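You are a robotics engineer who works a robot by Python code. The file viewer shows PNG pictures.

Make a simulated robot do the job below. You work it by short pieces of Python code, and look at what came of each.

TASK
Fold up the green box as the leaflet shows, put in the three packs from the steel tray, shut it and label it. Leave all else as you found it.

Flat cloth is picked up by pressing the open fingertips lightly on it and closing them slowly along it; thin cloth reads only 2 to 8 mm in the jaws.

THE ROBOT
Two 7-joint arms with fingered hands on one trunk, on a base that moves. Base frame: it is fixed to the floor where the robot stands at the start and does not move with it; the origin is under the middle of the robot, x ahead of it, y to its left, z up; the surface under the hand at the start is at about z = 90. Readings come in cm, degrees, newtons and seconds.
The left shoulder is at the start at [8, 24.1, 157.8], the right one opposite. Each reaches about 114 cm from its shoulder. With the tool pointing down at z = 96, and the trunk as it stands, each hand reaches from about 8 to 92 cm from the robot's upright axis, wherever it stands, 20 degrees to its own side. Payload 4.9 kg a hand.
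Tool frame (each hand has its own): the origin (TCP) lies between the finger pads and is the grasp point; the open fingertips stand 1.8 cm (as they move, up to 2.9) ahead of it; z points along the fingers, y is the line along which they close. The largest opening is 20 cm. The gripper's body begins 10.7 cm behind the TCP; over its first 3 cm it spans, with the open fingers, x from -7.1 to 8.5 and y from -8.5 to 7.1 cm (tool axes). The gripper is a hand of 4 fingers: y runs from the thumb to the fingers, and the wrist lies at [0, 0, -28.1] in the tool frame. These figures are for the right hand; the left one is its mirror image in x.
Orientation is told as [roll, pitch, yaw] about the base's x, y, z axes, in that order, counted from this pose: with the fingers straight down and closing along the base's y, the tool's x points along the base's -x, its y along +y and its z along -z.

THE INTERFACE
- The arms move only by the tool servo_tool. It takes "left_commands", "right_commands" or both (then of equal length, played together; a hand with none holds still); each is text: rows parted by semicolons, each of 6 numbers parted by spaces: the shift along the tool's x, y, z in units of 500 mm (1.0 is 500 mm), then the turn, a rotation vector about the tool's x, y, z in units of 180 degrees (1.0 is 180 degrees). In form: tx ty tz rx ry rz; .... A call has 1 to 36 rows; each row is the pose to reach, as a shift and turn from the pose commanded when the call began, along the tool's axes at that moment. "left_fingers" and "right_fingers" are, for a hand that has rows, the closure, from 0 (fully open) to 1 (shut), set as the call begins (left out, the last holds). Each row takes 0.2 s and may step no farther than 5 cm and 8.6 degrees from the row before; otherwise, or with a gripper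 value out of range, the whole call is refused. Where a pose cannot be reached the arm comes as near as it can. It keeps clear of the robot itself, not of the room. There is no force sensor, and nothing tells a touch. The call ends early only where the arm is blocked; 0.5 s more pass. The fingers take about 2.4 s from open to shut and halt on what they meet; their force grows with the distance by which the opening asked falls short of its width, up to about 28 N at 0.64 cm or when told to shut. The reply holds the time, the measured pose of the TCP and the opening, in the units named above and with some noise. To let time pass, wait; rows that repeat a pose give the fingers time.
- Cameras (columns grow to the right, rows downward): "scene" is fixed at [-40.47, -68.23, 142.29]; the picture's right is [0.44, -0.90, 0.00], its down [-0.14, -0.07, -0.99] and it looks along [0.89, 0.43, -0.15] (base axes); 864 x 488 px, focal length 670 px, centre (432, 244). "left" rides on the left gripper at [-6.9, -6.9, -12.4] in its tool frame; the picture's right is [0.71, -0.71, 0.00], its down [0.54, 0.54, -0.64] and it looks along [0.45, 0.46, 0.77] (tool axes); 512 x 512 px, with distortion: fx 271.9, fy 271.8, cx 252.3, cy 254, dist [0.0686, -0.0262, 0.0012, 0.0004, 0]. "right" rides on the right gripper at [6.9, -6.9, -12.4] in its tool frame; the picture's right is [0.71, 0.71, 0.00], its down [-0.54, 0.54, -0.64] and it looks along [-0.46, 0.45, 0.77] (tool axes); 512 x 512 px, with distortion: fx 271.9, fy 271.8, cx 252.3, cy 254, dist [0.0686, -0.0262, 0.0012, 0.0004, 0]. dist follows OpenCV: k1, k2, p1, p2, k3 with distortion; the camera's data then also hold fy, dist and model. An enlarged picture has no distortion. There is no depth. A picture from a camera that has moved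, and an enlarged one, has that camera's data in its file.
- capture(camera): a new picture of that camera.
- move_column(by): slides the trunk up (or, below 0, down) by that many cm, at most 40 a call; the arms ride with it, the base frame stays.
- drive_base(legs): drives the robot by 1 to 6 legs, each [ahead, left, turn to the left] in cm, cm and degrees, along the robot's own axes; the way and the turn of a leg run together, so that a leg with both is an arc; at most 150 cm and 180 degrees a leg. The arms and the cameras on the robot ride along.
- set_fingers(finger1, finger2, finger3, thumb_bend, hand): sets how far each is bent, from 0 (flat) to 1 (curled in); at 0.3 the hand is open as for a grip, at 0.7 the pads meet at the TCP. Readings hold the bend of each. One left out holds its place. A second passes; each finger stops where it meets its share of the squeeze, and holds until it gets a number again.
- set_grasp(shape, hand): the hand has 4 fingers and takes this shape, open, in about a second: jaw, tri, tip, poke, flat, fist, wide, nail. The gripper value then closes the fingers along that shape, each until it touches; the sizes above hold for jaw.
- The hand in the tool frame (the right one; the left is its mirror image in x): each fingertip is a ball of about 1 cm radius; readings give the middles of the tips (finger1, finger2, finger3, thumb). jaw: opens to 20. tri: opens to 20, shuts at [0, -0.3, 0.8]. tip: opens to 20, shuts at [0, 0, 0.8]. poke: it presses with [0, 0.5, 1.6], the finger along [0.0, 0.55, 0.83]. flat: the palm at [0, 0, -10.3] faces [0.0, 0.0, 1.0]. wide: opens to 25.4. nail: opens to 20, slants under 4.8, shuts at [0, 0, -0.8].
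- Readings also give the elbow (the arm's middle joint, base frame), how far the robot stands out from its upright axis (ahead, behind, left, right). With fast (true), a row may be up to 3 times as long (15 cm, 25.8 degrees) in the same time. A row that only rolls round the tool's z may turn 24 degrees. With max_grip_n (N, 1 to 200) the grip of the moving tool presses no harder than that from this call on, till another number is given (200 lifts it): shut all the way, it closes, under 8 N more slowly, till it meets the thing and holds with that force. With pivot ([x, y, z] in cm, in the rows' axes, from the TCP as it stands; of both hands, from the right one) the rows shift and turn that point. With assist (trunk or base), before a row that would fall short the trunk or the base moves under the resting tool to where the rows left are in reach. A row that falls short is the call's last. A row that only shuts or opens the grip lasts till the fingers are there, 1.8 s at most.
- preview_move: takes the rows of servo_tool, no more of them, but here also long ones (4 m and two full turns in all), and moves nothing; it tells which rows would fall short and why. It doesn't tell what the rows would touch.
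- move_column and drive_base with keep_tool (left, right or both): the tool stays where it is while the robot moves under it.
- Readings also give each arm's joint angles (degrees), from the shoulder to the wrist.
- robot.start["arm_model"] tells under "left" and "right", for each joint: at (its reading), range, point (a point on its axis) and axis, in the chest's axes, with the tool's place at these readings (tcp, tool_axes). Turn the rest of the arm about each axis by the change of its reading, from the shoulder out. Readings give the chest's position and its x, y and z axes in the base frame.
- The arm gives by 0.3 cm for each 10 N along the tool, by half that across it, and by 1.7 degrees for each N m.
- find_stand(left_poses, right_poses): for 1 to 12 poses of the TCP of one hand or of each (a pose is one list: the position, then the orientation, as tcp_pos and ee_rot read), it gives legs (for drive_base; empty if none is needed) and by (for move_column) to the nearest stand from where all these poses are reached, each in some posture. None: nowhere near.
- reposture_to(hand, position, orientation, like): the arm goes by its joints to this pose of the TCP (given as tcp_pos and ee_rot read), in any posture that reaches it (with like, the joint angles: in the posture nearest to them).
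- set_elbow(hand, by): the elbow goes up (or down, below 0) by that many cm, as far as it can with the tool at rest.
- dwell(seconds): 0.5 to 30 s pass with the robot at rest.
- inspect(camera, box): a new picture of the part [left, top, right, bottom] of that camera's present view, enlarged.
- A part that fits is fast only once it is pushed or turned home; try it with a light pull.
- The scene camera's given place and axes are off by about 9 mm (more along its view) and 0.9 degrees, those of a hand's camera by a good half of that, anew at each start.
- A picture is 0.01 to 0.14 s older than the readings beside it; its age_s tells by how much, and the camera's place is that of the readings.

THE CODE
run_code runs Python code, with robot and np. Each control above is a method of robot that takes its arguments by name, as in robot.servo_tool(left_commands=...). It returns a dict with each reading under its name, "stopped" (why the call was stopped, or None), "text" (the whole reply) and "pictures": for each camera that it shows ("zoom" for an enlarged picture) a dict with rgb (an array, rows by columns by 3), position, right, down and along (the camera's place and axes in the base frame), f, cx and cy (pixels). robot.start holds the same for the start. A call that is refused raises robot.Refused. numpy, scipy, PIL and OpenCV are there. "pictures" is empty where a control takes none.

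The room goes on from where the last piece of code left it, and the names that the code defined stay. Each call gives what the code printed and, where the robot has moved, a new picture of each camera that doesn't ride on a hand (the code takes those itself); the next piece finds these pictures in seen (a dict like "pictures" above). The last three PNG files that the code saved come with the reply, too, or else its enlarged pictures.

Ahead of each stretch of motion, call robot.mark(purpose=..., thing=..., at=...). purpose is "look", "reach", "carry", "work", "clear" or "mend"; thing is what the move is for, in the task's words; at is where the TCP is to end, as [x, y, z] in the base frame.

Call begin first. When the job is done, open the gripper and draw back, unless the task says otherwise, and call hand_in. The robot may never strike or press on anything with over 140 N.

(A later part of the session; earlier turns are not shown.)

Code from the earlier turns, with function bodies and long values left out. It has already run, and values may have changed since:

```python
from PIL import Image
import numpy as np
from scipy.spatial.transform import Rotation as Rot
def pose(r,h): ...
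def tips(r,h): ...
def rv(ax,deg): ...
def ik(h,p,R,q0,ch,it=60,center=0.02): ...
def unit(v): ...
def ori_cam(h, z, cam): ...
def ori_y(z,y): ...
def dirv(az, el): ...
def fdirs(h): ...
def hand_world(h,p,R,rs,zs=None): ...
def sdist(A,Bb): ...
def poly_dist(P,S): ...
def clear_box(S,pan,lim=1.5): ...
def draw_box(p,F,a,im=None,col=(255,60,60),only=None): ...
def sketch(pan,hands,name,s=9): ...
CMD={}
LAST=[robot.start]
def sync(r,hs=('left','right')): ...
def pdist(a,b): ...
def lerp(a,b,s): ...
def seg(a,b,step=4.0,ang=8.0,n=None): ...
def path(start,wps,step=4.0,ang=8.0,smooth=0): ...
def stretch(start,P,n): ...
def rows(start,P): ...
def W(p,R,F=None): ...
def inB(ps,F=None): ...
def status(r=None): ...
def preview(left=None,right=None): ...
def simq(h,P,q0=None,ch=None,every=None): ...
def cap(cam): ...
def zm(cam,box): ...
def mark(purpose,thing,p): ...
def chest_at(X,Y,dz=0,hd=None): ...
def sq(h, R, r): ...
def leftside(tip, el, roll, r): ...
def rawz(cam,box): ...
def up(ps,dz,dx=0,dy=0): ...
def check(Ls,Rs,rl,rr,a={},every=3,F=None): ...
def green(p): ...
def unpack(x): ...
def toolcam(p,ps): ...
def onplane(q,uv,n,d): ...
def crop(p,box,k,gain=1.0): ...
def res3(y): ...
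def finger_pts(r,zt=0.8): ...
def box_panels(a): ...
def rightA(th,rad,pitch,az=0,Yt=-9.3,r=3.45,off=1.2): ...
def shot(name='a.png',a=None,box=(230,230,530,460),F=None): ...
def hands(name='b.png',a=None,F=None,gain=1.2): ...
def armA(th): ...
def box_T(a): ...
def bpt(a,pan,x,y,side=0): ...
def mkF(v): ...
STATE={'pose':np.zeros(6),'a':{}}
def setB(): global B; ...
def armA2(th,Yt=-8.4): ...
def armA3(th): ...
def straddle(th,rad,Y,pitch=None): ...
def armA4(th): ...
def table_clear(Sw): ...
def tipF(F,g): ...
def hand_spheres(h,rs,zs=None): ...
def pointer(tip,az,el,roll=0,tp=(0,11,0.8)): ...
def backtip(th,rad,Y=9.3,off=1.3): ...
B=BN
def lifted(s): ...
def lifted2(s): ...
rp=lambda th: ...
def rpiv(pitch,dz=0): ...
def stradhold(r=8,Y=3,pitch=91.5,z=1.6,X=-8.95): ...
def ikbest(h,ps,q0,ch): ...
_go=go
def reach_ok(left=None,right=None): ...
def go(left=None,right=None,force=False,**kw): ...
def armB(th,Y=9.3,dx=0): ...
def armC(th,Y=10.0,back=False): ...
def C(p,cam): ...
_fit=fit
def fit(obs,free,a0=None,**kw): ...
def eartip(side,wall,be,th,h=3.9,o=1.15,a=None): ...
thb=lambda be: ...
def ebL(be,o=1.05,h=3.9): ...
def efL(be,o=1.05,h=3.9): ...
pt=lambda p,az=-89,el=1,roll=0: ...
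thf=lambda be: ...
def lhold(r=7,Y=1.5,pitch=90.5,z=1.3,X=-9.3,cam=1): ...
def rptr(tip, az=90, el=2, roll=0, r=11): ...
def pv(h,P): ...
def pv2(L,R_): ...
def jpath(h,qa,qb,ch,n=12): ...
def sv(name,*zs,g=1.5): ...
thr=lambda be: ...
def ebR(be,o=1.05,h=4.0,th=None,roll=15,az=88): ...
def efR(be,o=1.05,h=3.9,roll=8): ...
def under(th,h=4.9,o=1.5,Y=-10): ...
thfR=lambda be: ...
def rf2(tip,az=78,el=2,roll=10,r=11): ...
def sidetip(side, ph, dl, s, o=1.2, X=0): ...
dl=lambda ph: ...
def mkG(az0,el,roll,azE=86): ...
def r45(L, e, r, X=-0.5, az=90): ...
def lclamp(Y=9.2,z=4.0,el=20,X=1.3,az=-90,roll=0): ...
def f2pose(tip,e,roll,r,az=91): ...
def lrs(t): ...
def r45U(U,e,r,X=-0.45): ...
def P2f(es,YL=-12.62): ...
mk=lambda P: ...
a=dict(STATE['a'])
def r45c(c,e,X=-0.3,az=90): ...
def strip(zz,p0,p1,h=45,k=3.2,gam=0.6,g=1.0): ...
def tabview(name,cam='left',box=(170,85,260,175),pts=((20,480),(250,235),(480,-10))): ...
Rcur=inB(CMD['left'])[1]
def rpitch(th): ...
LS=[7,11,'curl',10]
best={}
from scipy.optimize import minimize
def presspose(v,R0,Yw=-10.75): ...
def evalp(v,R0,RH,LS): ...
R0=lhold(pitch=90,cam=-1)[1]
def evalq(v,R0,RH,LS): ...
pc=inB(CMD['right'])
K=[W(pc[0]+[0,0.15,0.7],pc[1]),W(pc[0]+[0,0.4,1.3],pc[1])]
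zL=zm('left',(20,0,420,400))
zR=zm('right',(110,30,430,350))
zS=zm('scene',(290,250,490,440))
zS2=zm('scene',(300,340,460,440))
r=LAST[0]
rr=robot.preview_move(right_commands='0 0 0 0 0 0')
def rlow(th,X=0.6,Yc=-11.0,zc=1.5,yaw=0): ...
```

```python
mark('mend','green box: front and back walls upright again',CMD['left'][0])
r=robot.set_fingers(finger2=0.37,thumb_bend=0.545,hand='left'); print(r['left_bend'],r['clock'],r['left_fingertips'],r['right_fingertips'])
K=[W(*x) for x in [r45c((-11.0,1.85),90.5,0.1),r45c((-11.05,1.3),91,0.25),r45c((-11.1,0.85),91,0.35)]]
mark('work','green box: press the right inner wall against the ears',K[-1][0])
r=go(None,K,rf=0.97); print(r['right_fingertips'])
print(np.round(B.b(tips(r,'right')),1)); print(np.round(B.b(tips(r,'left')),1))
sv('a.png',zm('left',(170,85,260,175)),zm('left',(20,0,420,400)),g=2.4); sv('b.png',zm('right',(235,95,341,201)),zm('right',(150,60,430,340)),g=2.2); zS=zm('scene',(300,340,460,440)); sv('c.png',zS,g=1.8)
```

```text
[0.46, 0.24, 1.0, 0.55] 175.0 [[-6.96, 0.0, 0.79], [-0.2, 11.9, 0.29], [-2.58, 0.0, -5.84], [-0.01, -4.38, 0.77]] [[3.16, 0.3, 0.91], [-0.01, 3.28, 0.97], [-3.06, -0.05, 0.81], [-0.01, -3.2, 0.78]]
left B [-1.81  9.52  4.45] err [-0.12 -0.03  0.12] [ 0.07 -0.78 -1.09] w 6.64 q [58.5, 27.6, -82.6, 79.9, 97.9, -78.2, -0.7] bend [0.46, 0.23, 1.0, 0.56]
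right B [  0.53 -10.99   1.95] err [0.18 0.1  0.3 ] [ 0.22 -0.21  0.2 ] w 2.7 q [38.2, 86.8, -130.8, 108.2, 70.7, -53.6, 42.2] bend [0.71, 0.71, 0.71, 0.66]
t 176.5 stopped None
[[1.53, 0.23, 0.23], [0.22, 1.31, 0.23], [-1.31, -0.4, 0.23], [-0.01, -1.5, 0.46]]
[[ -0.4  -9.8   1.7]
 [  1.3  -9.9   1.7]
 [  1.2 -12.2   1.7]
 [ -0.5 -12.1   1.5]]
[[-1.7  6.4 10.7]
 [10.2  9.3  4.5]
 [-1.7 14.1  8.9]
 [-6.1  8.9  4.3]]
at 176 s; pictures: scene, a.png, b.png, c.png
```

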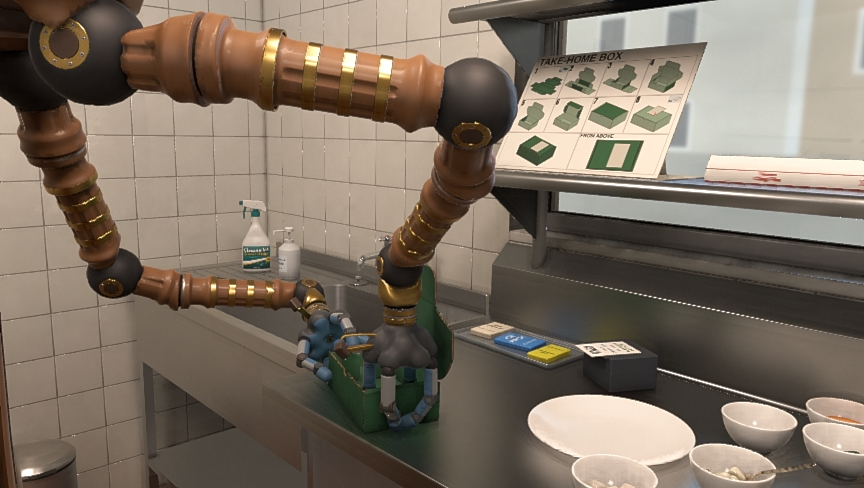

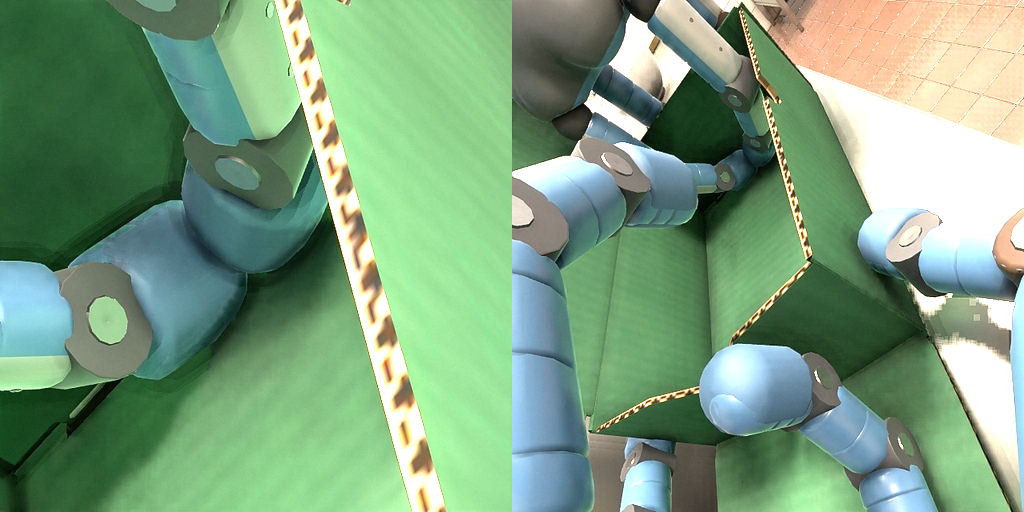

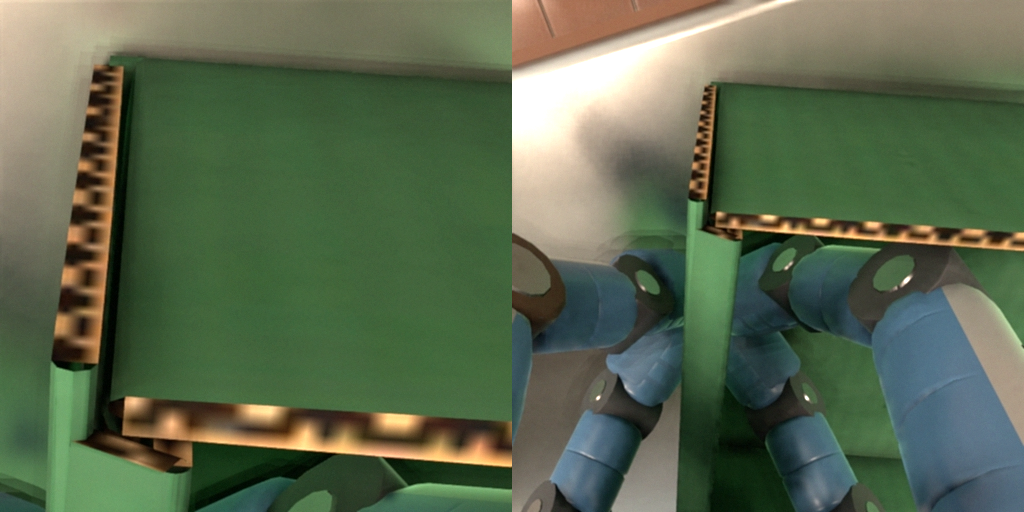

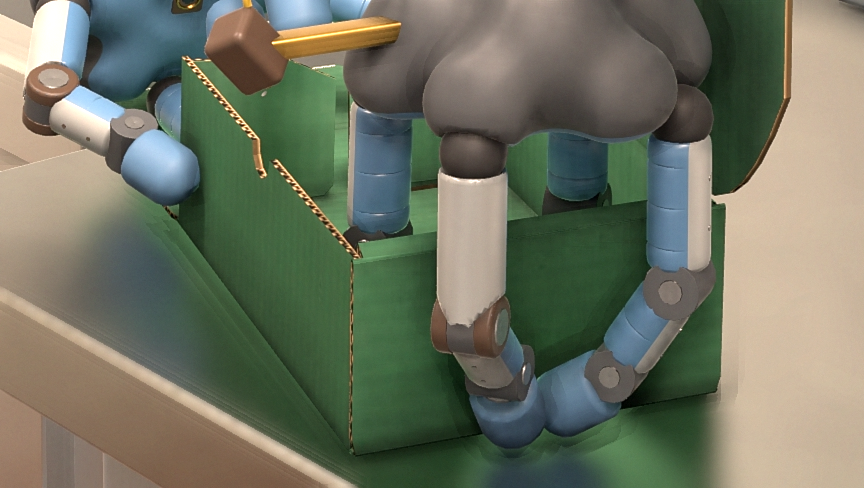

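```python
import inspect as _i
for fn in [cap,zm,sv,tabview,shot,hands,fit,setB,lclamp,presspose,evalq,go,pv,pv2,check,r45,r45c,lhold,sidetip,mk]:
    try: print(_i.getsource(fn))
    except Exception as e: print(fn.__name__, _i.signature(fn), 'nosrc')
print(STATE, a)
```

```text
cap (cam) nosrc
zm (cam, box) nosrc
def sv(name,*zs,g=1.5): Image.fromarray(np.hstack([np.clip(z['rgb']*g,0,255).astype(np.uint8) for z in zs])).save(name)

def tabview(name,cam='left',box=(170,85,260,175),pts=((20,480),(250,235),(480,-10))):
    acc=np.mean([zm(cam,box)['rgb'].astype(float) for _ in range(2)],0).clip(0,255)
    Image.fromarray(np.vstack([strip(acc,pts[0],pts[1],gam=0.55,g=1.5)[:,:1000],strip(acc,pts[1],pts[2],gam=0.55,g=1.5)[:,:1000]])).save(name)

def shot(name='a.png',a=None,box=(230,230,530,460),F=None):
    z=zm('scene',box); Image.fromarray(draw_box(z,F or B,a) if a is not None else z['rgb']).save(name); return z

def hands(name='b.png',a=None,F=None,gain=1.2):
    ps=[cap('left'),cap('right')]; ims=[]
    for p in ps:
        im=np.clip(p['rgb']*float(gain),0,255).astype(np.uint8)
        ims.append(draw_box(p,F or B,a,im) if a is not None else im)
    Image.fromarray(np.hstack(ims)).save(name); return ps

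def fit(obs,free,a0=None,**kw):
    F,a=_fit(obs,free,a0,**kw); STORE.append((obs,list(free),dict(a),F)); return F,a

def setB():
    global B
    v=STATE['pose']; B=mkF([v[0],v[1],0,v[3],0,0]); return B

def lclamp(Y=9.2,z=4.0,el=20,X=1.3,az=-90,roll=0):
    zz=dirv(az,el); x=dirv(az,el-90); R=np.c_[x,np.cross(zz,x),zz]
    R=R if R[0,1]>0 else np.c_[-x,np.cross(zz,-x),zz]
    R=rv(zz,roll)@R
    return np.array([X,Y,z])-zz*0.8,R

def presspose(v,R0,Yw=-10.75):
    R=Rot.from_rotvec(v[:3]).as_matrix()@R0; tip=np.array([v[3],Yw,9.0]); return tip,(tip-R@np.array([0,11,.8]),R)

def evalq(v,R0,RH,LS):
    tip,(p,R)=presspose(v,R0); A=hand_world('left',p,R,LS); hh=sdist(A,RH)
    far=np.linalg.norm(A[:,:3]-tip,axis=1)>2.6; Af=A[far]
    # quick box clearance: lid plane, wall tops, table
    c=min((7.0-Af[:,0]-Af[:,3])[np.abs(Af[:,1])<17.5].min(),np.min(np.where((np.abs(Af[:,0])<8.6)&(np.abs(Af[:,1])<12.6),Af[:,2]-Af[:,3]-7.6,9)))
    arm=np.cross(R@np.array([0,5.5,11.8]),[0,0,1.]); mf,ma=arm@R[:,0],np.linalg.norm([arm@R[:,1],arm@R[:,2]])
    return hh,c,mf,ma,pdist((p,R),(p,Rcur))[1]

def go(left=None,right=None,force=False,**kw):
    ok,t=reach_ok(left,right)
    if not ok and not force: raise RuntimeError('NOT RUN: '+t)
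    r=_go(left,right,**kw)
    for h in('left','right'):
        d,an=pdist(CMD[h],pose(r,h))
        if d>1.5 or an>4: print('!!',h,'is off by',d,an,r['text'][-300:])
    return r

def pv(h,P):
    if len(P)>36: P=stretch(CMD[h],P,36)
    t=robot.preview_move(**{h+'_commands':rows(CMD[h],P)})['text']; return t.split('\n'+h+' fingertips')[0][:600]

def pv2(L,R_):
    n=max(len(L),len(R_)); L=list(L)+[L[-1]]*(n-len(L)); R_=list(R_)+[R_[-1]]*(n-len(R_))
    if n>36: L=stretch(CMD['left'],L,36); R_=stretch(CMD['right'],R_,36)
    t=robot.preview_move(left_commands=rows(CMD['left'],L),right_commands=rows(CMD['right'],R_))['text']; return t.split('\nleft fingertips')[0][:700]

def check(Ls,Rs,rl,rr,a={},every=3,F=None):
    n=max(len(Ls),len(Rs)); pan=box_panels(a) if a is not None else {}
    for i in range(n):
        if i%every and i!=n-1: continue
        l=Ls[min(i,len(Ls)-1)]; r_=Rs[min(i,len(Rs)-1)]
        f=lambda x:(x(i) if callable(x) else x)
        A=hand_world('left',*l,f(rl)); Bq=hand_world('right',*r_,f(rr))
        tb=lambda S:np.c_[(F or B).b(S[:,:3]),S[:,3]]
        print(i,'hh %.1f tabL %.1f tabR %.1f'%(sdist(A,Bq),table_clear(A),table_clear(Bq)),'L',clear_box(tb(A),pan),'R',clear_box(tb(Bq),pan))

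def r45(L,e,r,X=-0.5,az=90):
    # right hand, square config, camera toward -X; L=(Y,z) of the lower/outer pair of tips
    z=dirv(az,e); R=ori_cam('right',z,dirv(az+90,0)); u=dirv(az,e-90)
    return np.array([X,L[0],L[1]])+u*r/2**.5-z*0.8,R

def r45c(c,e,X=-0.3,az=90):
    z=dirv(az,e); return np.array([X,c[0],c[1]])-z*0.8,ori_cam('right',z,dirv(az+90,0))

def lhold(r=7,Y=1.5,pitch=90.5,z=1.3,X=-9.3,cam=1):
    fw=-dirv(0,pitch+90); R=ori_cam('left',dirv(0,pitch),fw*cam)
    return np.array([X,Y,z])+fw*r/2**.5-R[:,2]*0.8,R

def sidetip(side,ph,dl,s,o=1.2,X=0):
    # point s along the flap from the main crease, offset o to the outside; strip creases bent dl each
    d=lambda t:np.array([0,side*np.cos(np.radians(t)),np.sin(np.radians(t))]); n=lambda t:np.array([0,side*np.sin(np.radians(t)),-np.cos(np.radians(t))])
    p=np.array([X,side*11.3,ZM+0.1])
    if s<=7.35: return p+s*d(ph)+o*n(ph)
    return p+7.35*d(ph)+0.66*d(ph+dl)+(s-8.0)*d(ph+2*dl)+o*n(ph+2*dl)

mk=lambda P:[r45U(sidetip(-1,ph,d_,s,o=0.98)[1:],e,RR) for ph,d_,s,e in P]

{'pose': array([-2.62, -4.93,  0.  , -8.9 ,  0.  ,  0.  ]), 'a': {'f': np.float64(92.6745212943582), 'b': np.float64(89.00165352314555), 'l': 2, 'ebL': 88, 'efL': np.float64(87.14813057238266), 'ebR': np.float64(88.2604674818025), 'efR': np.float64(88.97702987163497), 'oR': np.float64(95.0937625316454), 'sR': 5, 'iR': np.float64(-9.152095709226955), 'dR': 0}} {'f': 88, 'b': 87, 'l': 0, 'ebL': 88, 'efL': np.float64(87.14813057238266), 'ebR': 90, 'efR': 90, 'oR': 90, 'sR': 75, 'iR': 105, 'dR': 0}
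at 176 s; pictures: none, as the robot has not moved
```

```python
zs=zm('scene',(250,230,560,470)); sv('a.png',zs,g=1.2)
z2=zm('scene',(300,340,460,440)); sv('c.png',z2,g=1.2)
ps=hands('b.png')
print(zs['rgb'].shape,z2['rgb'].shape)
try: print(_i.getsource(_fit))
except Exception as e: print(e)
print(LAST['text'])
```

```text
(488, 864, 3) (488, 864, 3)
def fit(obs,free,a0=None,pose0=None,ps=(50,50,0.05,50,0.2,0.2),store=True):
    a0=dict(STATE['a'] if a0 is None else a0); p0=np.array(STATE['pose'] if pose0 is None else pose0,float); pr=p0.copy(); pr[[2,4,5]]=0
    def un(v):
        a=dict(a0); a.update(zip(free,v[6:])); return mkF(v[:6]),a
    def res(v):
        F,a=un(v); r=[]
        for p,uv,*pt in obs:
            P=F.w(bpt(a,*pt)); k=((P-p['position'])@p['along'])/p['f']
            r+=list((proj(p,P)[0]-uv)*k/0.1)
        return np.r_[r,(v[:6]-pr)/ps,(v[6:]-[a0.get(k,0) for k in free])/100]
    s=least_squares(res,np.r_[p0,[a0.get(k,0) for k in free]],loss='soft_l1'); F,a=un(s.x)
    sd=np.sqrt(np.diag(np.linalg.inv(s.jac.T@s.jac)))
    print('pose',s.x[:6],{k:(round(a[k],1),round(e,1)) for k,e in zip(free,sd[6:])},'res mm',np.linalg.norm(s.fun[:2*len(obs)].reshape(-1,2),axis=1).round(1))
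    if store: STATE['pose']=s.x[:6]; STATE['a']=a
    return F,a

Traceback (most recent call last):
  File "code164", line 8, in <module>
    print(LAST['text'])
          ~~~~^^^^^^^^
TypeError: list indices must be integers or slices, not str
at 176 s; pictures: a.png, c.png, b.png
```

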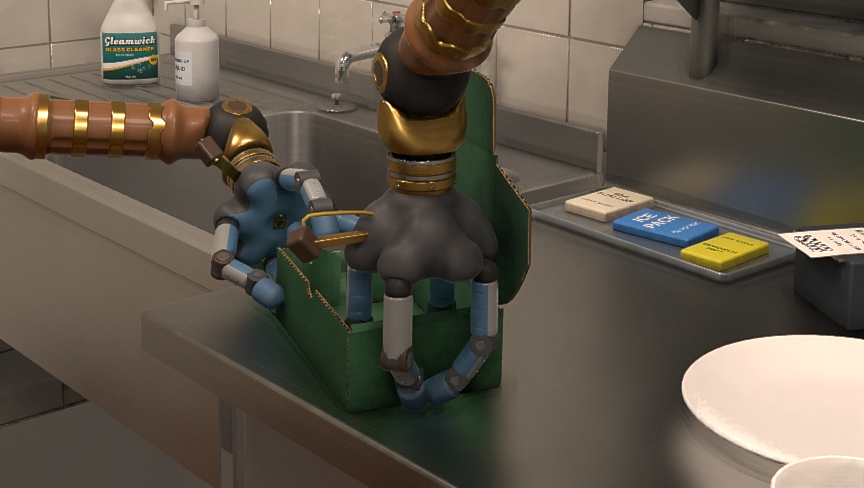

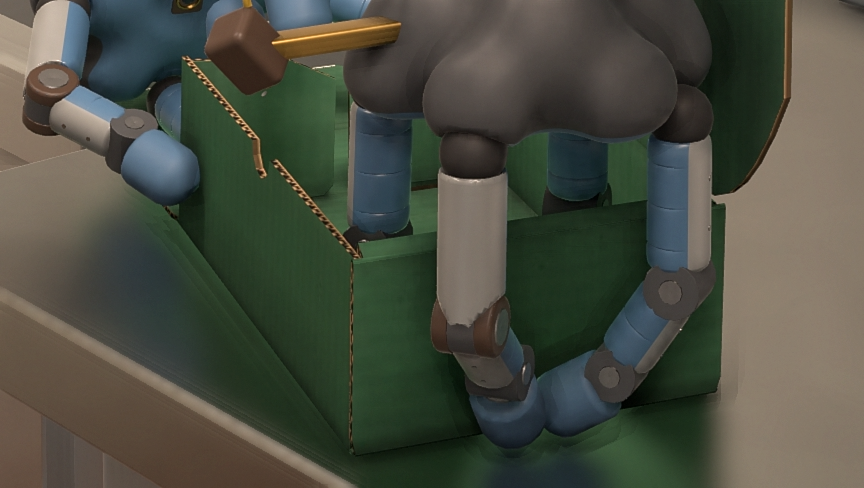

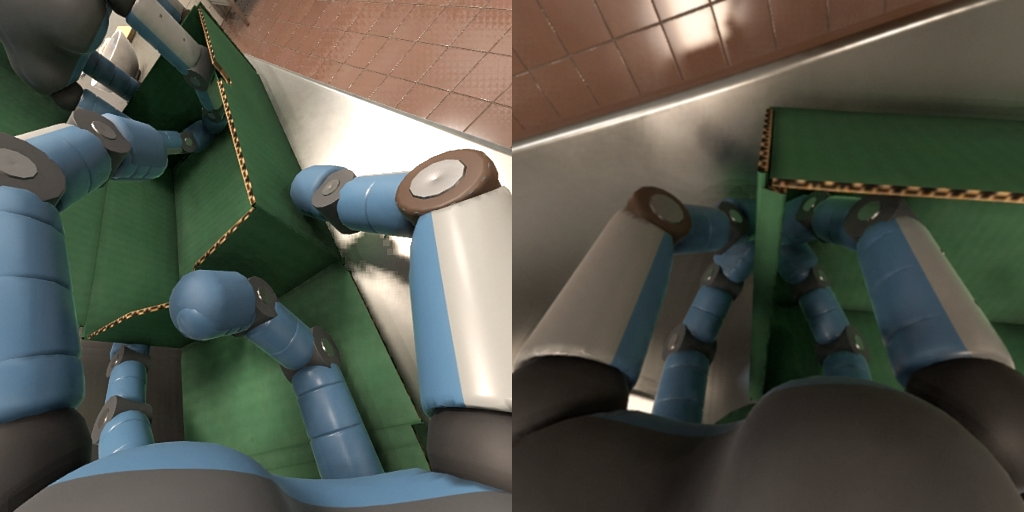

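```python
obs=[(z2,(352,454),'oR',-7.2,-11.3,-1),(z2,(720,391),'oR',7.2,-11.3,-1),(z2,(353,259),'oR',-7.2,-18.4,-1),(z2,(724,206),'oR',7.2,-18.4,-1),(z2,(185,59),'efL',-14.2,11,0),
(ps[0],(254,204),'efL',-14.2,11,0),(ps[0],(343,262),'oL',-7.2,11.3,0),(ps[0],(201,5),'efR',-14.2,-11,0),
(ps[1],(758-512,171),'oR',-7.2,-18.4,-1),(ps[1],(769-512,108),'oR',-7.2,-11.3,-1)]
a0=dict(a); 
F,a1=fit(obs,['f','oR'],a0)
setB(); 
z=zm('scene',(300,340,460,440)); Image.fromarray(draw_box(z,B,a1)).save('a.png'); hands('b.png',a1)
print(type(LAST), len(LAST)); r=LAST[0] if isinstance(LAST,list) else LAST; print(r['text'])
for h in('left','right'): print(h, inB(CMD[h]) if False else B.b(CMD[h][0]), tips(r,h))
```

```text
pose [ -1.41  -5.89   0.22 -12.44   0.21   0.32] {'f': (np.float64(90.1), np.float64(1.0)), 'oR': (np.float64(92.1), np.float64(1.1))} res mm [0.2 0.6 1.2 0.4 5.9 3.  1.5 1.6 0.9 5.1]
<class 'list'> 1
clock: 176.5
left_tcp_pos: [69.69, 5.48, 94.14]
left_ee_rot: [-3.2, -69.9, -122.9]
left_gripper_width: 6.64
left_shape: fingers
left_bend: [0.46, 0.23, 1.0, 0.56]
left_fingertips: [[-6.96, 0.0, 0.79], [-0.34, 11.98, 0.11], [-2.58, 0.0, -5.84], [0.0, -4.26, 0.63]]
left_joint angles: [58.5, 27.6, -82.6, 79.9, 97.9, -78.2, -0.7]
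left_elbow: [55.59, 55.31, 111.6]
right_tcp_pos: [59.56, -12.5, 91.64]
right_ee_rot: [-0.4, -0.7, -80.7]
right_gripper_width: 2.7
right_shape: jaw
right_bend: [0.71, 0.71, 0.71, 0.66]
right_fingertips: [[1.53, 0.23, 0.23], [0.22, 1.31, 0.23], [-1.31, -0.4, 0.23], [-0.01, -1.5, 0.46]]
right_joint angles: [38.2, 86.8, -130.8, 108.2, 70.7, -53.6, 42.2]
right_elbow: [35.69, -34.62, 146.04]
right joints allow a turn about the tool's z of: [190.0, -220.0]
trunk travel left (down, up): [-52.8, 31.2]
robot x, y, heading: [17.52, 29.53, -26.7]
stands out: [70.4, 30.0, 48.7, 58.1]
chest position: [18.01, 29.28, 151.08]
chest axes: [[0.8952, -0.4457, -0.0036], [0.4457, 0.8952, 0.0001], [0.0032, -0.0017, 1.0]]
left [-3.66 10.1   4.32] [[ 67.95   2.87 100.41]
 [ 79.27  -1.73  94.19]
 [ 72.46   9.16  98.57]
 [ 65.89   7.5   94.01]]
right [ -0.35 -10.36   1.65] [[ 59.54 -10.96  91.39]
 [ 60.82 -12.07  91.4 ]
 [ 59.38 -13.86  91.43]
 [ 58.08 -12.76  91.19]]
at 176 s; pictures: a.png, b.png
```

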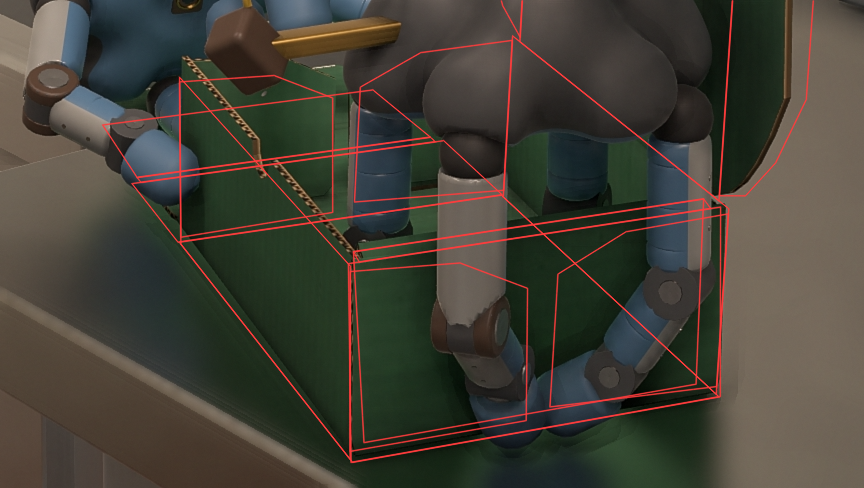

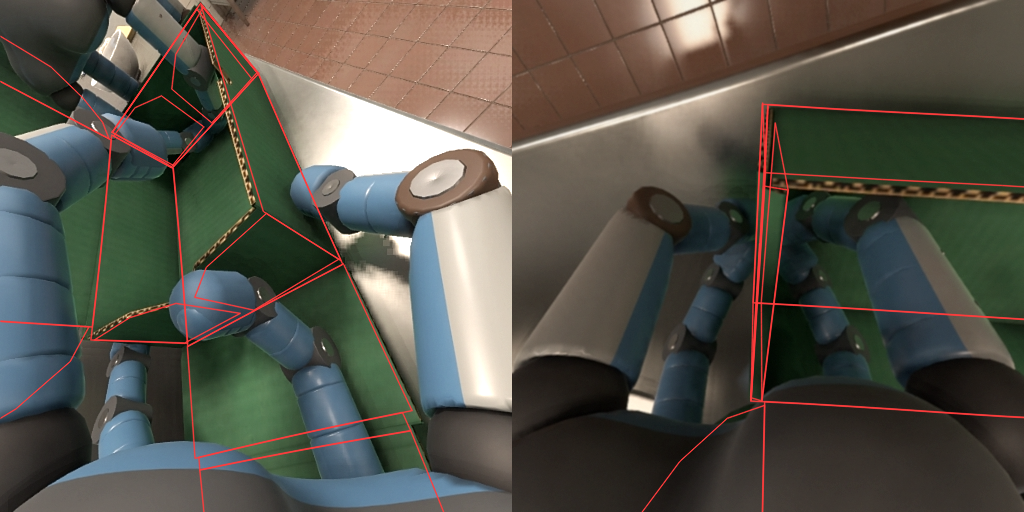

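```python
F,a1=fit(obs,['f','oR'],a0,ps=(50,50,1,50,5,5))
z=zm('scene',(300,340,460,440)); Image.fromarray(draw_box(z,F,a1)).save('a.png'); hands('b.png',a1,F)
setB()
print([ (k,B.b(F.w(bpt(a1,*p))).round(2)) for k,p in dict(fr=('oR',-7.2,-11.3,-1),br=('oR',7.2,-11.3,-1),fl=('oL',-7.2,11.3,-1),bl=('oL',7.2,11.3,-1)).items()])
for h in('left','right'): print(h, B.b(CMD[h][0]), B.b(pose(r,h)[0]), B.b(tips(r,h)))
sv('c.png',zm('right',(200,130,330,260)),zm('left',(130,60,260,190)),g=1.8)
```

```text
pose [ -1.37  -5.58   0.44 -12.04   0.46   1.82] {'f': (np.float64(89.1), np.float64(0.9)), 'oR': (np.float64(91.8), np.float64(1.0))} res mm [0.6 0.8 1.  0.5 3.3 0.5 1.9 1.  1.5 2.5]
[('fr', array([ -7.27, -11.41,   0.47])), ('br', array([  7.27, -11.41,   0.35])), ('fl', array([-7.27, 11.41,  0.88])), ('bl', array([ 7.27, 11.41,  0.77]))]
left [-3.57  9.82  4.32] [-3.68  9.78  4.45] [[-3.39  6.66 10.71]
 [ 8.29 10.22  4.5 ]
 [-3.85 14.38  8.87]
 [-7.91  8.96  4.31]]
right [ -0.4  -10.67   1.65] [ -0.23 -10.56   1.95] [[ -1.22  -9.38   1.7 ]
 [  0.48  -9.44   1.7 ]
 [  0.49 -11.74   1.74]
 [ -1.21 -11.7    1.5 ]]
at 176 s; pictures: a.png, b.png, c.png
```

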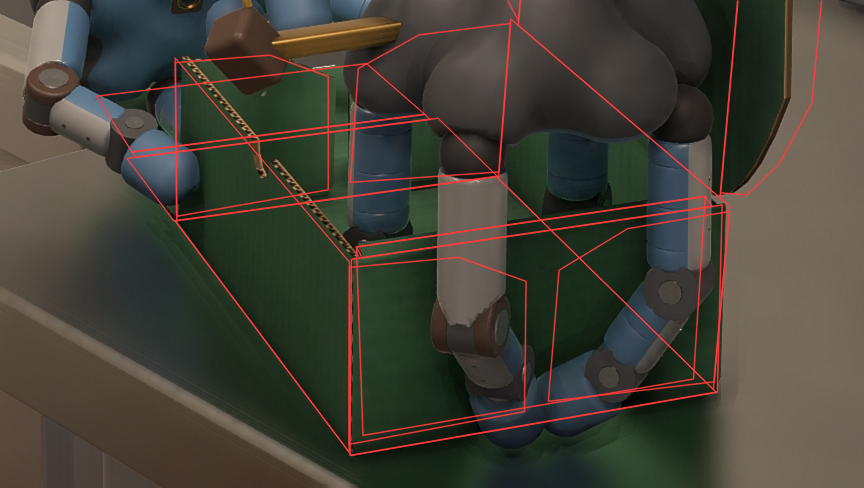

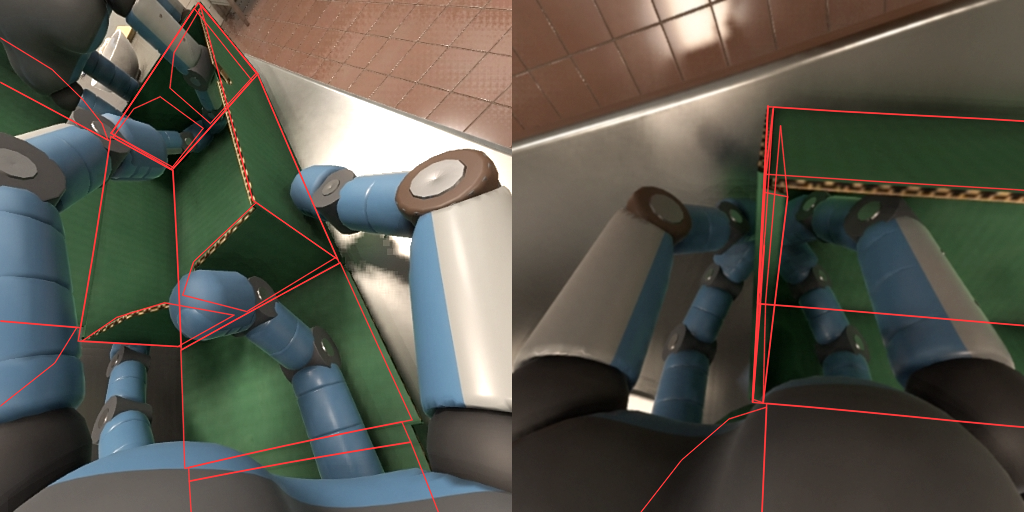

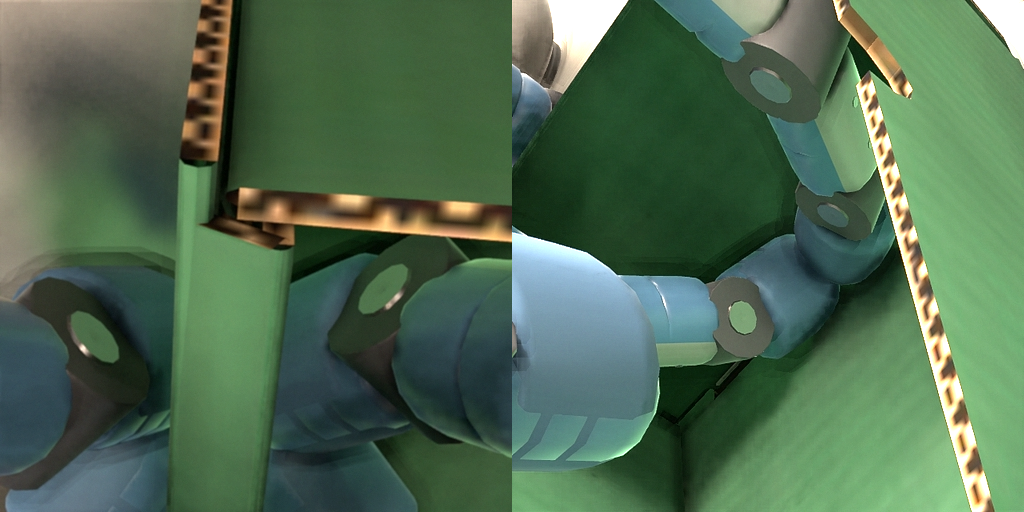

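```python
print(best); print(R0)
Rcur=inB(CMD['left'])[1] if False else Rcur
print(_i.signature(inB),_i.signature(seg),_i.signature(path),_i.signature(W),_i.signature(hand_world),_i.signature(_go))
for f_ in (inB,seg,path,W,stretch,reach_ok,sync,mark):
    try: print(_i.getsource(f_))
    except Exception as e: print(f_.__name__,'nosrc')
```

```text
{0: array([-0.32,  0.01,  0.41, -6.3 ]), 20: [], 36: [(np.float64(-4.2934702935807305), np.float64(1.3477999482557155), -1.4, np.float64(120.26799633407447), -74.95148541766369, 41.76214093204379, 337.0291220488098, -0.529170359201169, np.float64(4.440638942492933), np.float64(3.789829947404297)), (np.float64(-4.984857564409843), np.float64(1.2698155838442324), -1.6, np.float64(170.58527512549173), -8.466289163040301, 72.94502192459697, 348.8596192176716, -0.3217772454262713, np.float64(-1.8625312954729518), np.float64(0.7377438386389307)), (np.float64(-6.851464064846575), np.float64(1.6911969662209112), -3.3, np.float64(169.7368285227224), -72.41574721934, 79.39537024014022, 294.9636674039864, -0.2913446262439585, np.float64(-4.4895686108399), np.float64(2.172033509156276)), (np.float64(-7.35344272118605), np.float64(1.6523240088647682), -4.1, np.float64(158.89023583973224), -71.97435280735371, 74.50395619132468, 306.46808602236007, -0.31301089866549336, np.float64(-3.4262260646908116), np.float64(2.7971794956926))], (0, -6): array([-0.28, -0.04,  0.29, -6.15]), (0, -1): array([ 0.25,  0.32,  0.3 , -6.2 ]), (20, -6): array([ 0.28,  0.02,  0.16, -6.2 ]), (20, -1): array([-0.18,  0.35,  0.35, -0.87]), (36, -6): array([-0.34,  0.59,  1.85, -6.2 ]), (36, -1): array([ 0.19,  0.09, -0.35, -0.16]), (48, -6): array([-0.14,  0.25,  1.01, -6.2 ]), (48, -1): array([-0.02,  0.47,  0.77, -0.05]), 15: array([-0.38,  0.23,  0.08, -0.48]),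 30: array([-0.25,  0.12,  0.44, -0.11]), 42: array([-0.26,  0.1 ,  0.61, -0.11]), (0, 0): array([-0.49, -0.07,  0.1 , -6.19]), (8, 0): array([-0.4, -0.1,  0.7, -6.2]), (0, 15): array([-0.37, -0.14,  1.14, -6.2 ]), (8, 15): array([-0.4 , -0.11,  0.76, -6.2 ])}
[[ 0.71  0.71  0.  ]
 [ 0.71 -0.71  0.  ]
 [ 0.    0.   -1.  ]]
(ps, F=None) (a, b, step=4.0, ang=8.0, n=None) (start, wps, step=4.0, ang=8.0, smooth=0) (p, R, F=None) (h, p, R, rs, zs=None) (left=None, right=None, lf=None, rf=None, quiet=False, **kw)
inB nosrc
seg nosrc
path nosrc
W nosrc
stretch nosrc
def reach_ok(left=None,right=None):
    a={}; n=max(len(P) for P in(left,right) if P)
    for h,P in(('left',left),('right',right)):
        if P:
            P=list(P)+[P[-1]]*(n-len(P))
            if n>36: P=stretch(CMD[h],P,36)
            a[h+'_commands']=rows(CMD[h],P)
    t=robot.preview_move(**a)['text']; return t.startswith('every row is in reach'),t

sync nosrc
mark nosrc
at 176 s; pictures: none, as the robot has not moved
```

```python
pr=inB(pose(r,'right')); print(pr)
RH=hand_world('right',*pr,1.5); LS=[7,11,'curl',10]
Rcur=inB(CMD['left'])[1]
v=best[(0,0)]; print(evalq(v,R0,RH,LS))
tip,PP=presspose(v,R0); print(tip,PP)
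A=hand_world('left',*PP,LS); print(A.round(1))
```

```text
(array([ -0.23, -10.56,   1.95]), array([[-0.75,  0.66,  0.  ],
       [ 0.66,  0.75, -0.01],
       [-0.01, -0.01, -1.  ]]))
(np.float64(0.3233634210333398), np.float64(3.023004016975195), np.float64(-9.115935390262518), np.float64(3.998956906596203), np.float64(62.123346100049716))
[ -6.19 -10.75   9.  ] (array([-14.58,  -4.39,   5.72]), array([[ 0.65,  0.76,  0.09],
       [ 0.7 , -0.54, -0.47],
       [-0.31,  0.36, -0.88]]))
[[-19.1  -3.1  17.1   1.4]
 [-19.4  -4.   16.5   1.4]
 [-19.7  -4.8  15.8   1.4]
 [-20.1  -5.7  15.2   1.4]
 [-20.4  -6.6  14.6   1.4]
 [-20.7  -7.5  13.9   1.4]
 [-21.1  -8.4  13.3   1.3]
 [-20.7  -8.5  12.4   1.3]
 [-20.4  -8.7  11.4   1.3]
 [-20.1  -8.9  10.5   1.3]
 [-19.7  -9.    9.5   1.2]
 [-19.5  -9.2   8.7   1.2]
 [-19.3  -9.4   8.    1.2]
 [-19.   -9.6   7.2   1.2]
 [-18.5  -1.   19.    2.9]
 [-11.4  -2.2  17.4   1.4]
 [-10.8  -3.   16.9   1.4]
 [-10.2  -3.8  16.3   1.4]
 [ -9.6  -4.6  15.8   1.4]
 [ -9.   -5.4  15.2   1.4]
 [ -8.3  -6.2  14.7   1.4]
 [ -7.7  -7.   14.2   1.3]
 [ -7.4  -7.6  13.4   1.3]
 [ -7.1  -8.2  12.7   1.3]
 [ -6.8  -8.9  11.9   1.3]
 [ -6.5  -9.5  11.2   1.2]
 [ -6.4  -9.9  10.4   1.2]
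 [ -6.3 -10.3   9.7   1.2]
 [ -6.2 -10.8   9.    1.2]
 [-12.6  -0.3  19.2   2.9]
 [-12.    4.6  13.7   1.4]
 [-12.2   3.7  13.    1.4]
 [-12.5   2.9  12.3   1.4]
 [-12.8   2.   11.6   1.4]
 [-13.    1.2  10.9   1.4]
 [-13.3   0.3  10.2   1.4]
 [-13.6  -0.5   9.4   1.3]
 [-14.2  -1.4   9.4   1.3]
 [-14.8  -2.2   9.4   1.3]
 [-15.4  -3.1   9.4   1.3]
 [-16.   -3.9   9.3   1.2]
 [-16.4  -4.1   9.9   1.2]
 [-16.8  -4.3  10.5   1.2]
 [-17.3  -4.5  11.1   1.2]
 [-13.    4.9  16.4   2.9]
 [-19.7   3.7  13.4   1.4]
 [-20.2   3.7  12.4   1.4]
 [-20.6   3.7  11.3   1.4]
 [-21.1   3.7  10.3   1.4]
 [-21.6   3.7   9.3   1.4]
 [-22.1   3.7   8.3   1.4]
 [-22.6   3.7   7.2   1.3]
 [-22.5   3.2   6.3   1.3]
 [-22.4   2.8   5.4   1.3]
 [-22.4   2.3   4.5   1.3]
 [-22.3   1.9   3.6   1.2]
 [-22.3   1.5   2.9   1.2]
 [-22.2   1.1   2.1   1.2]
 [-22.1   0.7   1.4   1.2]
 [-18.9   4.2  16.2   2.9]
 [-15.8   2.5  18.7   4.3]
 [-16.2   4.5  22.4   3.3]
 [-16.5   5.9  25.1   3.3]
 [-16.7   7.3  27.7   3.5]
 [-17.    8.7  30.4   4.3]
 [-26.    0.7  16.9   1.8]
 [-23.5   1.5  18.2   1.5]]
at 176 s; pictures: none, as the robot has not moved
```

```python
G=dict(globals())
for k,v_ in G.items():
    if isinstance(v_,dict) and 'left_fingertips' in v_:
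        print(k,v_.get('clock'),v_.get('left_shape'),v_.get('left_bend'),v_['left_fingertips'],v_.get('right_bend'),v_['right_fingertips'])
    elif isinstance(v_,list) and len(v_) and isinstance(v_[0],dict): print('list',k,len(v_),list(v_[0].keys())[:4])
print([k for k,v_ in G.items() if callable(v_) and not k.startswith('_')])
print(hand_world('left',np.zeros(3),np.eye(3),[1,11,'curl',5.5]).round(1).tolist())
```

```text
r 176.5 fingers [0.46, 0.23, 1.0, 0.56] [[-6.96, 0.0, 0.79], [-0.34, 11.98, 0.11], [-2.58, 0.0, -5.84], [0.0, -4.26, 0.63]] [0.71, 0.71, 0.71, 0.66] [[1.53, 0.23, 0.23], [0.22, 1.31, 0.23], [-1.31, -0.4, 0.23], [-0.01, -1.5, 0.46]]
list tiles 9 ['position', 'right', 'down', 'along']
list Rtiles0 9 ['position', 'right', 'down', 'along']
list Stiles0 6 ['position', 'right', 'down', 'along']
list st2 6 ['position', 'right', 'down', 'along']
list LAST 1 ['stopped', 'text', 'clock', 'left_tcp_pos']
list ps 2 ['position', 'right', 'down', 'along']
r0 98.2 jaw [0.32, 0.3, 0.32, 0.33] [[-10.46, -0.01, 0.92], [-0.03, 11.0, 0.82], [10.4, -0.01, 0.95], [0.01, -10.44, 1.03]] [0.46, 0.46, 0.46, 0.46] [[6.96, 0.0, 0.8], [-0.04, 6.98, 0.75], [-6.92, 0.05, 0.83], [-0.02, -7.02, 0.8]]
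['save', 'zoom', 'Rot', 'ray', 'onz', 'proj', 'tri', 'topview', 'eul2R', 'R2eul', 'pose', 'tips', 'overlay', 'least_squares', 'corr', 'res', 'Fr', 'C', 'topB', 'Slerp', 'rv', 'fk', 'chest', 'ik', 'unit', 'ori_cam', 'ori_y', 'dirv', 'fdirs', 'finger_pts', 'hand_spheres', 'hand_world', 'sdist', 'box_panels', 'poly_dist', 'clear_box', 'table_clear', 'draw_box', 'sketch', 'sync', 'pdist', 'lerp', 'seg', 'path', 'stretch', 'rows', 'W', 'inB', 'status', 'go', 'preview', 'simq', 'cap', 'zm', 'mark', 'chest_at', 'sq', 'rightA', 'leftside', 'rawz', 'up', 'check', 'armA', 'map_coordinates', 'gaussian_filter', 'green', 'unpack', 'res2', 'toolcam', 'onplane', 'crop', 'res3', 'shot', 'hands', 'box_T', 'bpt', 'mkF', 'fit', 'setB', 'armA2', 'armA3', 'straddle', 'armA4', 'jpath', 'tipF', 'pointer', 'backtip', 'armB', 'stradhold', 'lifted', 'pt', 'lifted2', 'rp', 'rpiv', 'ikbest', 'reach_ok', 'armC', 'eartip', 'thb', 'thf', 'ebL', 'efL', 'fn', 'f', 'lhold', 'rptr', 'pv', 'pv2', 'ebR', 'efR', 'sv', 'thr', 'thfR', 'under', 'rf2', 'sidetip', 'dl', 'mkG', 'r45', 'lclamp', 'f2pose', 'lrs', 'r45U', 'mk', 'brentq', 'P2f', 'r45c', 'strip', 'tabview', 'rpitch', 'minimize', 'presspose', 'evalp', 'cost', 'evalq', 'f_', 'rlow']
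[[-5.5, 0.0, -11.0, 1.4], [-5.5, 0.0, -9.9, 1.4], [-5.4, 0.0, -8.7, 1.4], [-5.4, 0.0, -7.6, 1.4], [-5.4, 0.0, -6.5, 1.4], [-5.3, 0.0, -5.3, 1.4], [-5.3, 0.0, -4.2, 1.3], [-4.7, 0.0, -3.4, 1.3], [-4.0, 0.0, -2.6, 1.3], [-3.4, 0.0, -1.8, 1.3], [-2.8, 0.0, -1.0, 1.2], [-2.2, 0.0, -0.4, 1.2], [-1.6, 0.0, 0.2, 1.2], [-1.0, 0.0, 0.8, 1.2], [-4.2, 0.0, -13.6, 2.9], [0.0, 5.5, -11.0, 1.4], [0.0, 6.2, -10.1, 1.4], [0.0, 6.9, -9.2, 1.4], [0.0, 7.6, -8.3, 1.4], [0.0, 8.3, -7.4, 1.4], [0.0, 9.0, -6.5, 1.4], [0.0, 9.7, -5.6, 1.3], [0.0, 10.0, -4.7, 1.3], [0.0, 10.2, -3.7, 1.3], [0.0, 10.5, -2.7, 1.3], [0.0, 10.8, -1.7, 1.2], [0.0, 10.9, -0.9, 1.2], [0.0, 10.9, -0.0, 1.2], [0.0, 11.0, 0.8, 1.2], [0.0, 4.2, -13.6, 2.9], [5.5, 0.0, -11.0, 1.4], [5.0, 0.0, -10.0, 1.4], [4.4, 0.0, -9.0, 1.4], [3.8, 0.0, -8.0, 1.4], [3.3, 0.0, -7.0, 1.4], [2.8, 0.0, -6.0, 1.4], [2.2, 0.0, -5.0, 1.3], [1.2, 0.0, -4.6, 1.3], [0.3, 0.0, -4.2, 1.3], [-0.7, 0.0, -3.9, 1.3], [-1.7, 0.0, -3.5, 1.2], [-2.3, 0.0, -4.0, 1.2], [-2.9, 0.0, -4.4, 1.2], [-3.5, 0.0, -4.9, 1.2], [4.2, 0.0, -13.6, 2.9], [0.0, -5.5, -11.0, 1.4], [0.0, -6.0, -10.0, 1.4], [0.0, -6.6, -9.0, 1.4], [0.0, -7.1, -8.0, 1.4], [0.0, -7.6, -7.0, 1.4], [0.0, -8.1, -6.0, 1.4], [0.0, -8.7, -5.0, 1.3], [0.0, -8.1, -4.1, 1.3], [0.0, -7.6, -3.3, 1.3], [0.0, -7.1, -2.4, 1.3], [0.0, -6.6, -1.5, 1.2], [0.0, -6.2, -0.7, 1.2], [0.0, -5.9, 0.0, 1.2], [0.0, -5.5, 0.8, 1.2], [0.0, -4.2, -13.6, 2.9], [0.0, 0.0, -14.8, 4.3], [0.0, 0.0, -19.0, 3.3], [0.0, 0.0, -22.0, 3.3], [0.0, 0.0, -25.0, 3.5], [0.0, 0.0, -28.1, 4.3], [-7.3, -7.3, -13.2, 1.8], [-5.5, -5.5, -14.5, 1.5]]
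at 176 s; pictures: none, as the robot has not moved
```

```python
def Rpitch(th,psi=0,dz=0.0):
    # right hand turned about the inner tips' line (outward by th), B frame
    p,R=pr; c=np.array([-0.37,-10.56,1.66]); Q=rv([0,1,0],psi)@rv([1,0,0],th)
    return c+Q@(p-c)+[0,0,dz],Q@R
print(Rpitch(25)[1][:,2])
Rbase=np.array([[0,1,0],[1,0,0],[0,0,-1.]])   # y -> +X, x -> +Y
def ev(v,RH,LS):
    R=Rot.from_rotvec(v[:3]).as_matrix()@Rbase; tip=np.array([v[3],-10.6,9.0]); p=tip-R@np.array([0,LS[1],.8])
    A=hand_world('left',p,R,LS); hh=sdist(A,RH)
    far=np.linalg.norm(A[:,:3]-tip,axis=1)>2.6; Af=A[far]
    m=(np.abs(Af[:,1])<17.5+Af[:,3])&(Af[:,2]-Af[:,3]<28.5)
    c=min((7.2-Af[:,0]-Af[:,3])[m].min(),np.min(np.where((np.abs(Af[:,0])<8.6)&(np.abs(Af[:,1])<12.6),Af[:,2]-Af[:,3]-7.6,9)))
    arm=np.cross(R@np.array([0,LS[1]-5.5,11.8]),[0,0,1.])
    return hh,c,arm@R[:,0],np.linalg.norm([arm@R[:,1],arm@R[:,2]]),(p,R)
res_={}
rng=np.random.default_rng(0)
for th in (0,12,18,24,30):
    RH=hand_world('right',*Rpitch(th),1.5)
    for LS in ([7,11,'curl',10],[2,11,'curl',10]):
        def cst(v):
            hh,c,mf,ma,_=ev(v,RH,LS); return mf**2+0.35*ma**2+200*max(0,0.7-hh)**2+200*max(0,0.7-c)**2+50*max(0,abs(v[3])-6)**2+0.3*v[2]**2
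        S=[minimize(cst,np.r_[rng.normal([-0.4,0.2,-0.3],[0.2,0.3,0.6]),x0],method='Nelder-Mead',options=dict(maxiter=500,xatol=.01,fatol=.01)) for x0 in(-6,-0.4,-0.4,-0.4)]
        s=min(S,key=lambda s:s.fun); res_[(th,LS[0])]=s.x
        print(th,LS[0],s.x.round(2),round(s.fun,1),np.round(ev(s.x,RH,LS)[:4],1))
```

```text
[ 0.    0.41 -0.91]
0 7 [-0.75  0.13  1.03 -6.04] 16.3 [0.7 2.9 1.  6.5]
0 2 [-1.01  0.29 -0.23 -1.5 ] 44.9 [ 0.7  1.9 -1.2 11.1]
12 7 [-0.6   0.54  0.18 -2.16] 21.8 [0.6 2.8 2.5 6.3]
12 2 [-0.74 -0.25  1.36 -6.36] 34.4 [ 0.6  2.9 -1.2  7.9]
18 7 [-0.5   0.27 -0.36 -0.54] 23.7 [ 0.6  3.1 -2.7  6.7]
18 2 [-0.43  0.38 -0.22 -1.74] 12.7 [ 0.7  3.2 -1.   5.8]
24 7 [-0.43  0.53 -0.05 -1.02] 12.1 [0.7 3.  1.4 5.3]
24 2 [-0.26  0.42  0.04 -1.24] 3.4 [ 0.7  3.4 -0.   3.1]
30 7 [-0.49  0.48  0.35 -0.33] 11.1 [0.7 3.1 1.8 4.7]
30 2 [-0.08  0.43  0.06 -0.78] 0.3 [ 0.7  3.5 -0.   0.9]
at 176 s; pictures: none, as the robot has not moved
```

```python
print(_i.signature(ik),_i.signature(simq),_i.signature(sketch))
for key in [(0,7),(24,2),(30,2),(24,7)]:
    th=key[0]; RH=hand_world('right',*Rpitch(th),1.5); LS=[key[1],11,'curl',10]
    hh,c,mf,ma,PP=ev(res_[key],RH,LS)
    print(key,PP[0],'z',PP[1][:,2],'y',PP[1][:,1],'fingerdir',PP[1]@unit(np.array([0,5.5,11.8])))
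    wp=[W(*lclamp(Y=15,z=6,el=24,X=-3.6)),W(*lclamp(Y=14,z=14,el=35,X=-6)),W(PP[0]+[-1,7,4],PP[1]),W(*PP)]
    print(pv('left',path(CMD['left'],wp))[:300])
    if th: print(pv('right',seg(CMD['right'],W(*Rpitch(th))))[:300])
print(robot.start['arm_model']['right'])
```

```text
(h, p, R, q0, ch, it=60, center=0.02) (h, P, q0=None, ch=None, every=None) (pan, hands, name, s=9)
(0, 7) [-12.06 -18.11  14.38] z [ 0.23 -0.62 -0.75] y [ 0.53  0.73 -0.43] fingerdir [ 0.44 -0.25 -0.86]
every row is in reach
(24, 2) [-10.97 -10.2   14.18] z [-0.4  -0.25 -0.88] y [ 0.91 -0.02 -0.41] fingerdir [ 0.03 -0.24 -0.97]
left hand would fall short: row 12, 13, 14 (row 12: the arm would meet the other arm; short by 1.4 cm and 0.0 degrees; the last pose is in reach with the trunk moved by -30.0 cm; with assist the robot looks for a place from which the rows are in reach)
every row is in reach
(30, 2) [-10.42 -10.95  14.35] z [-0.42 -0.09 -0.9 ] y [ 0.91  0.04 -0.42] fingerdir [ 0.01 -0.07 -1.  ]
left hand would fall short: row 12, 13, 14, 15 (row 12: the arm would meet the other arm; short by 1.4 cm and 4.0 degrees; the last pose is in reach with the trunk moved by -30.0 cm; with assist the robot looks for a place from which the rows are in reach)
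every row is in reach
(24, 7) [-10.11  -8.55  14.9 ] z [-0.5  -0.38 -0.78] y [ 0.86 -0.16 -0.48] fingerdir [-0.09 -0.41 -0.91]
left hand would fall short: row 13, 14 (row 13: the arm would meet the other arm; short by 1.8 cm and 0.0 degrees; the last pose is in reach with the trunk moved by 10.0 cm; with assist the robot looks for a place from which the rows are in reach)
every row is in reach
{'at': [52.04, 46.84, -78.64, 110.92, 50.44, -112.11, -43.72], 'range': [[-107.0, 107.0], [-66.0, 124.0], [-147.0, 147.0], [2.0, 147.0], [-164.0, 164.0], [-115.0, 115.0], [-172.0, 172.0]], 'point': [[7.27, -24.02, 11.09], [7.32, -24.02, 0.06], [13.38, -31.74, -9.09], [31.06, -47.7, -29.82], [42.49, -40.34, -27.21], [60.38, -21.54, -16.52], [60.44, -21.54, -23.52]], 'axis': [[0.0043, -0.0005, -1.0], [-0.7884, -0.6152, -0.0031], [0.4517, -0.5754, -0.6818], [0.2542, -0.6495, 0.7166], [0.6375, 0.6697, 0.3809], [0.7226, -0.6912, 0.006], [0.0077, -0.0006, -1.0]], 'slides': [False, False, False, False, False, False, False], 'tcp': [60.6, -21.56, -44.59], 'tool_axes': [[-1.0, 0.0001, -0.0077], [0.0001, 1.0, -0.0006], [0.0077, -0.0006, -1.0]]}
at 176 s; pictures: scene
```

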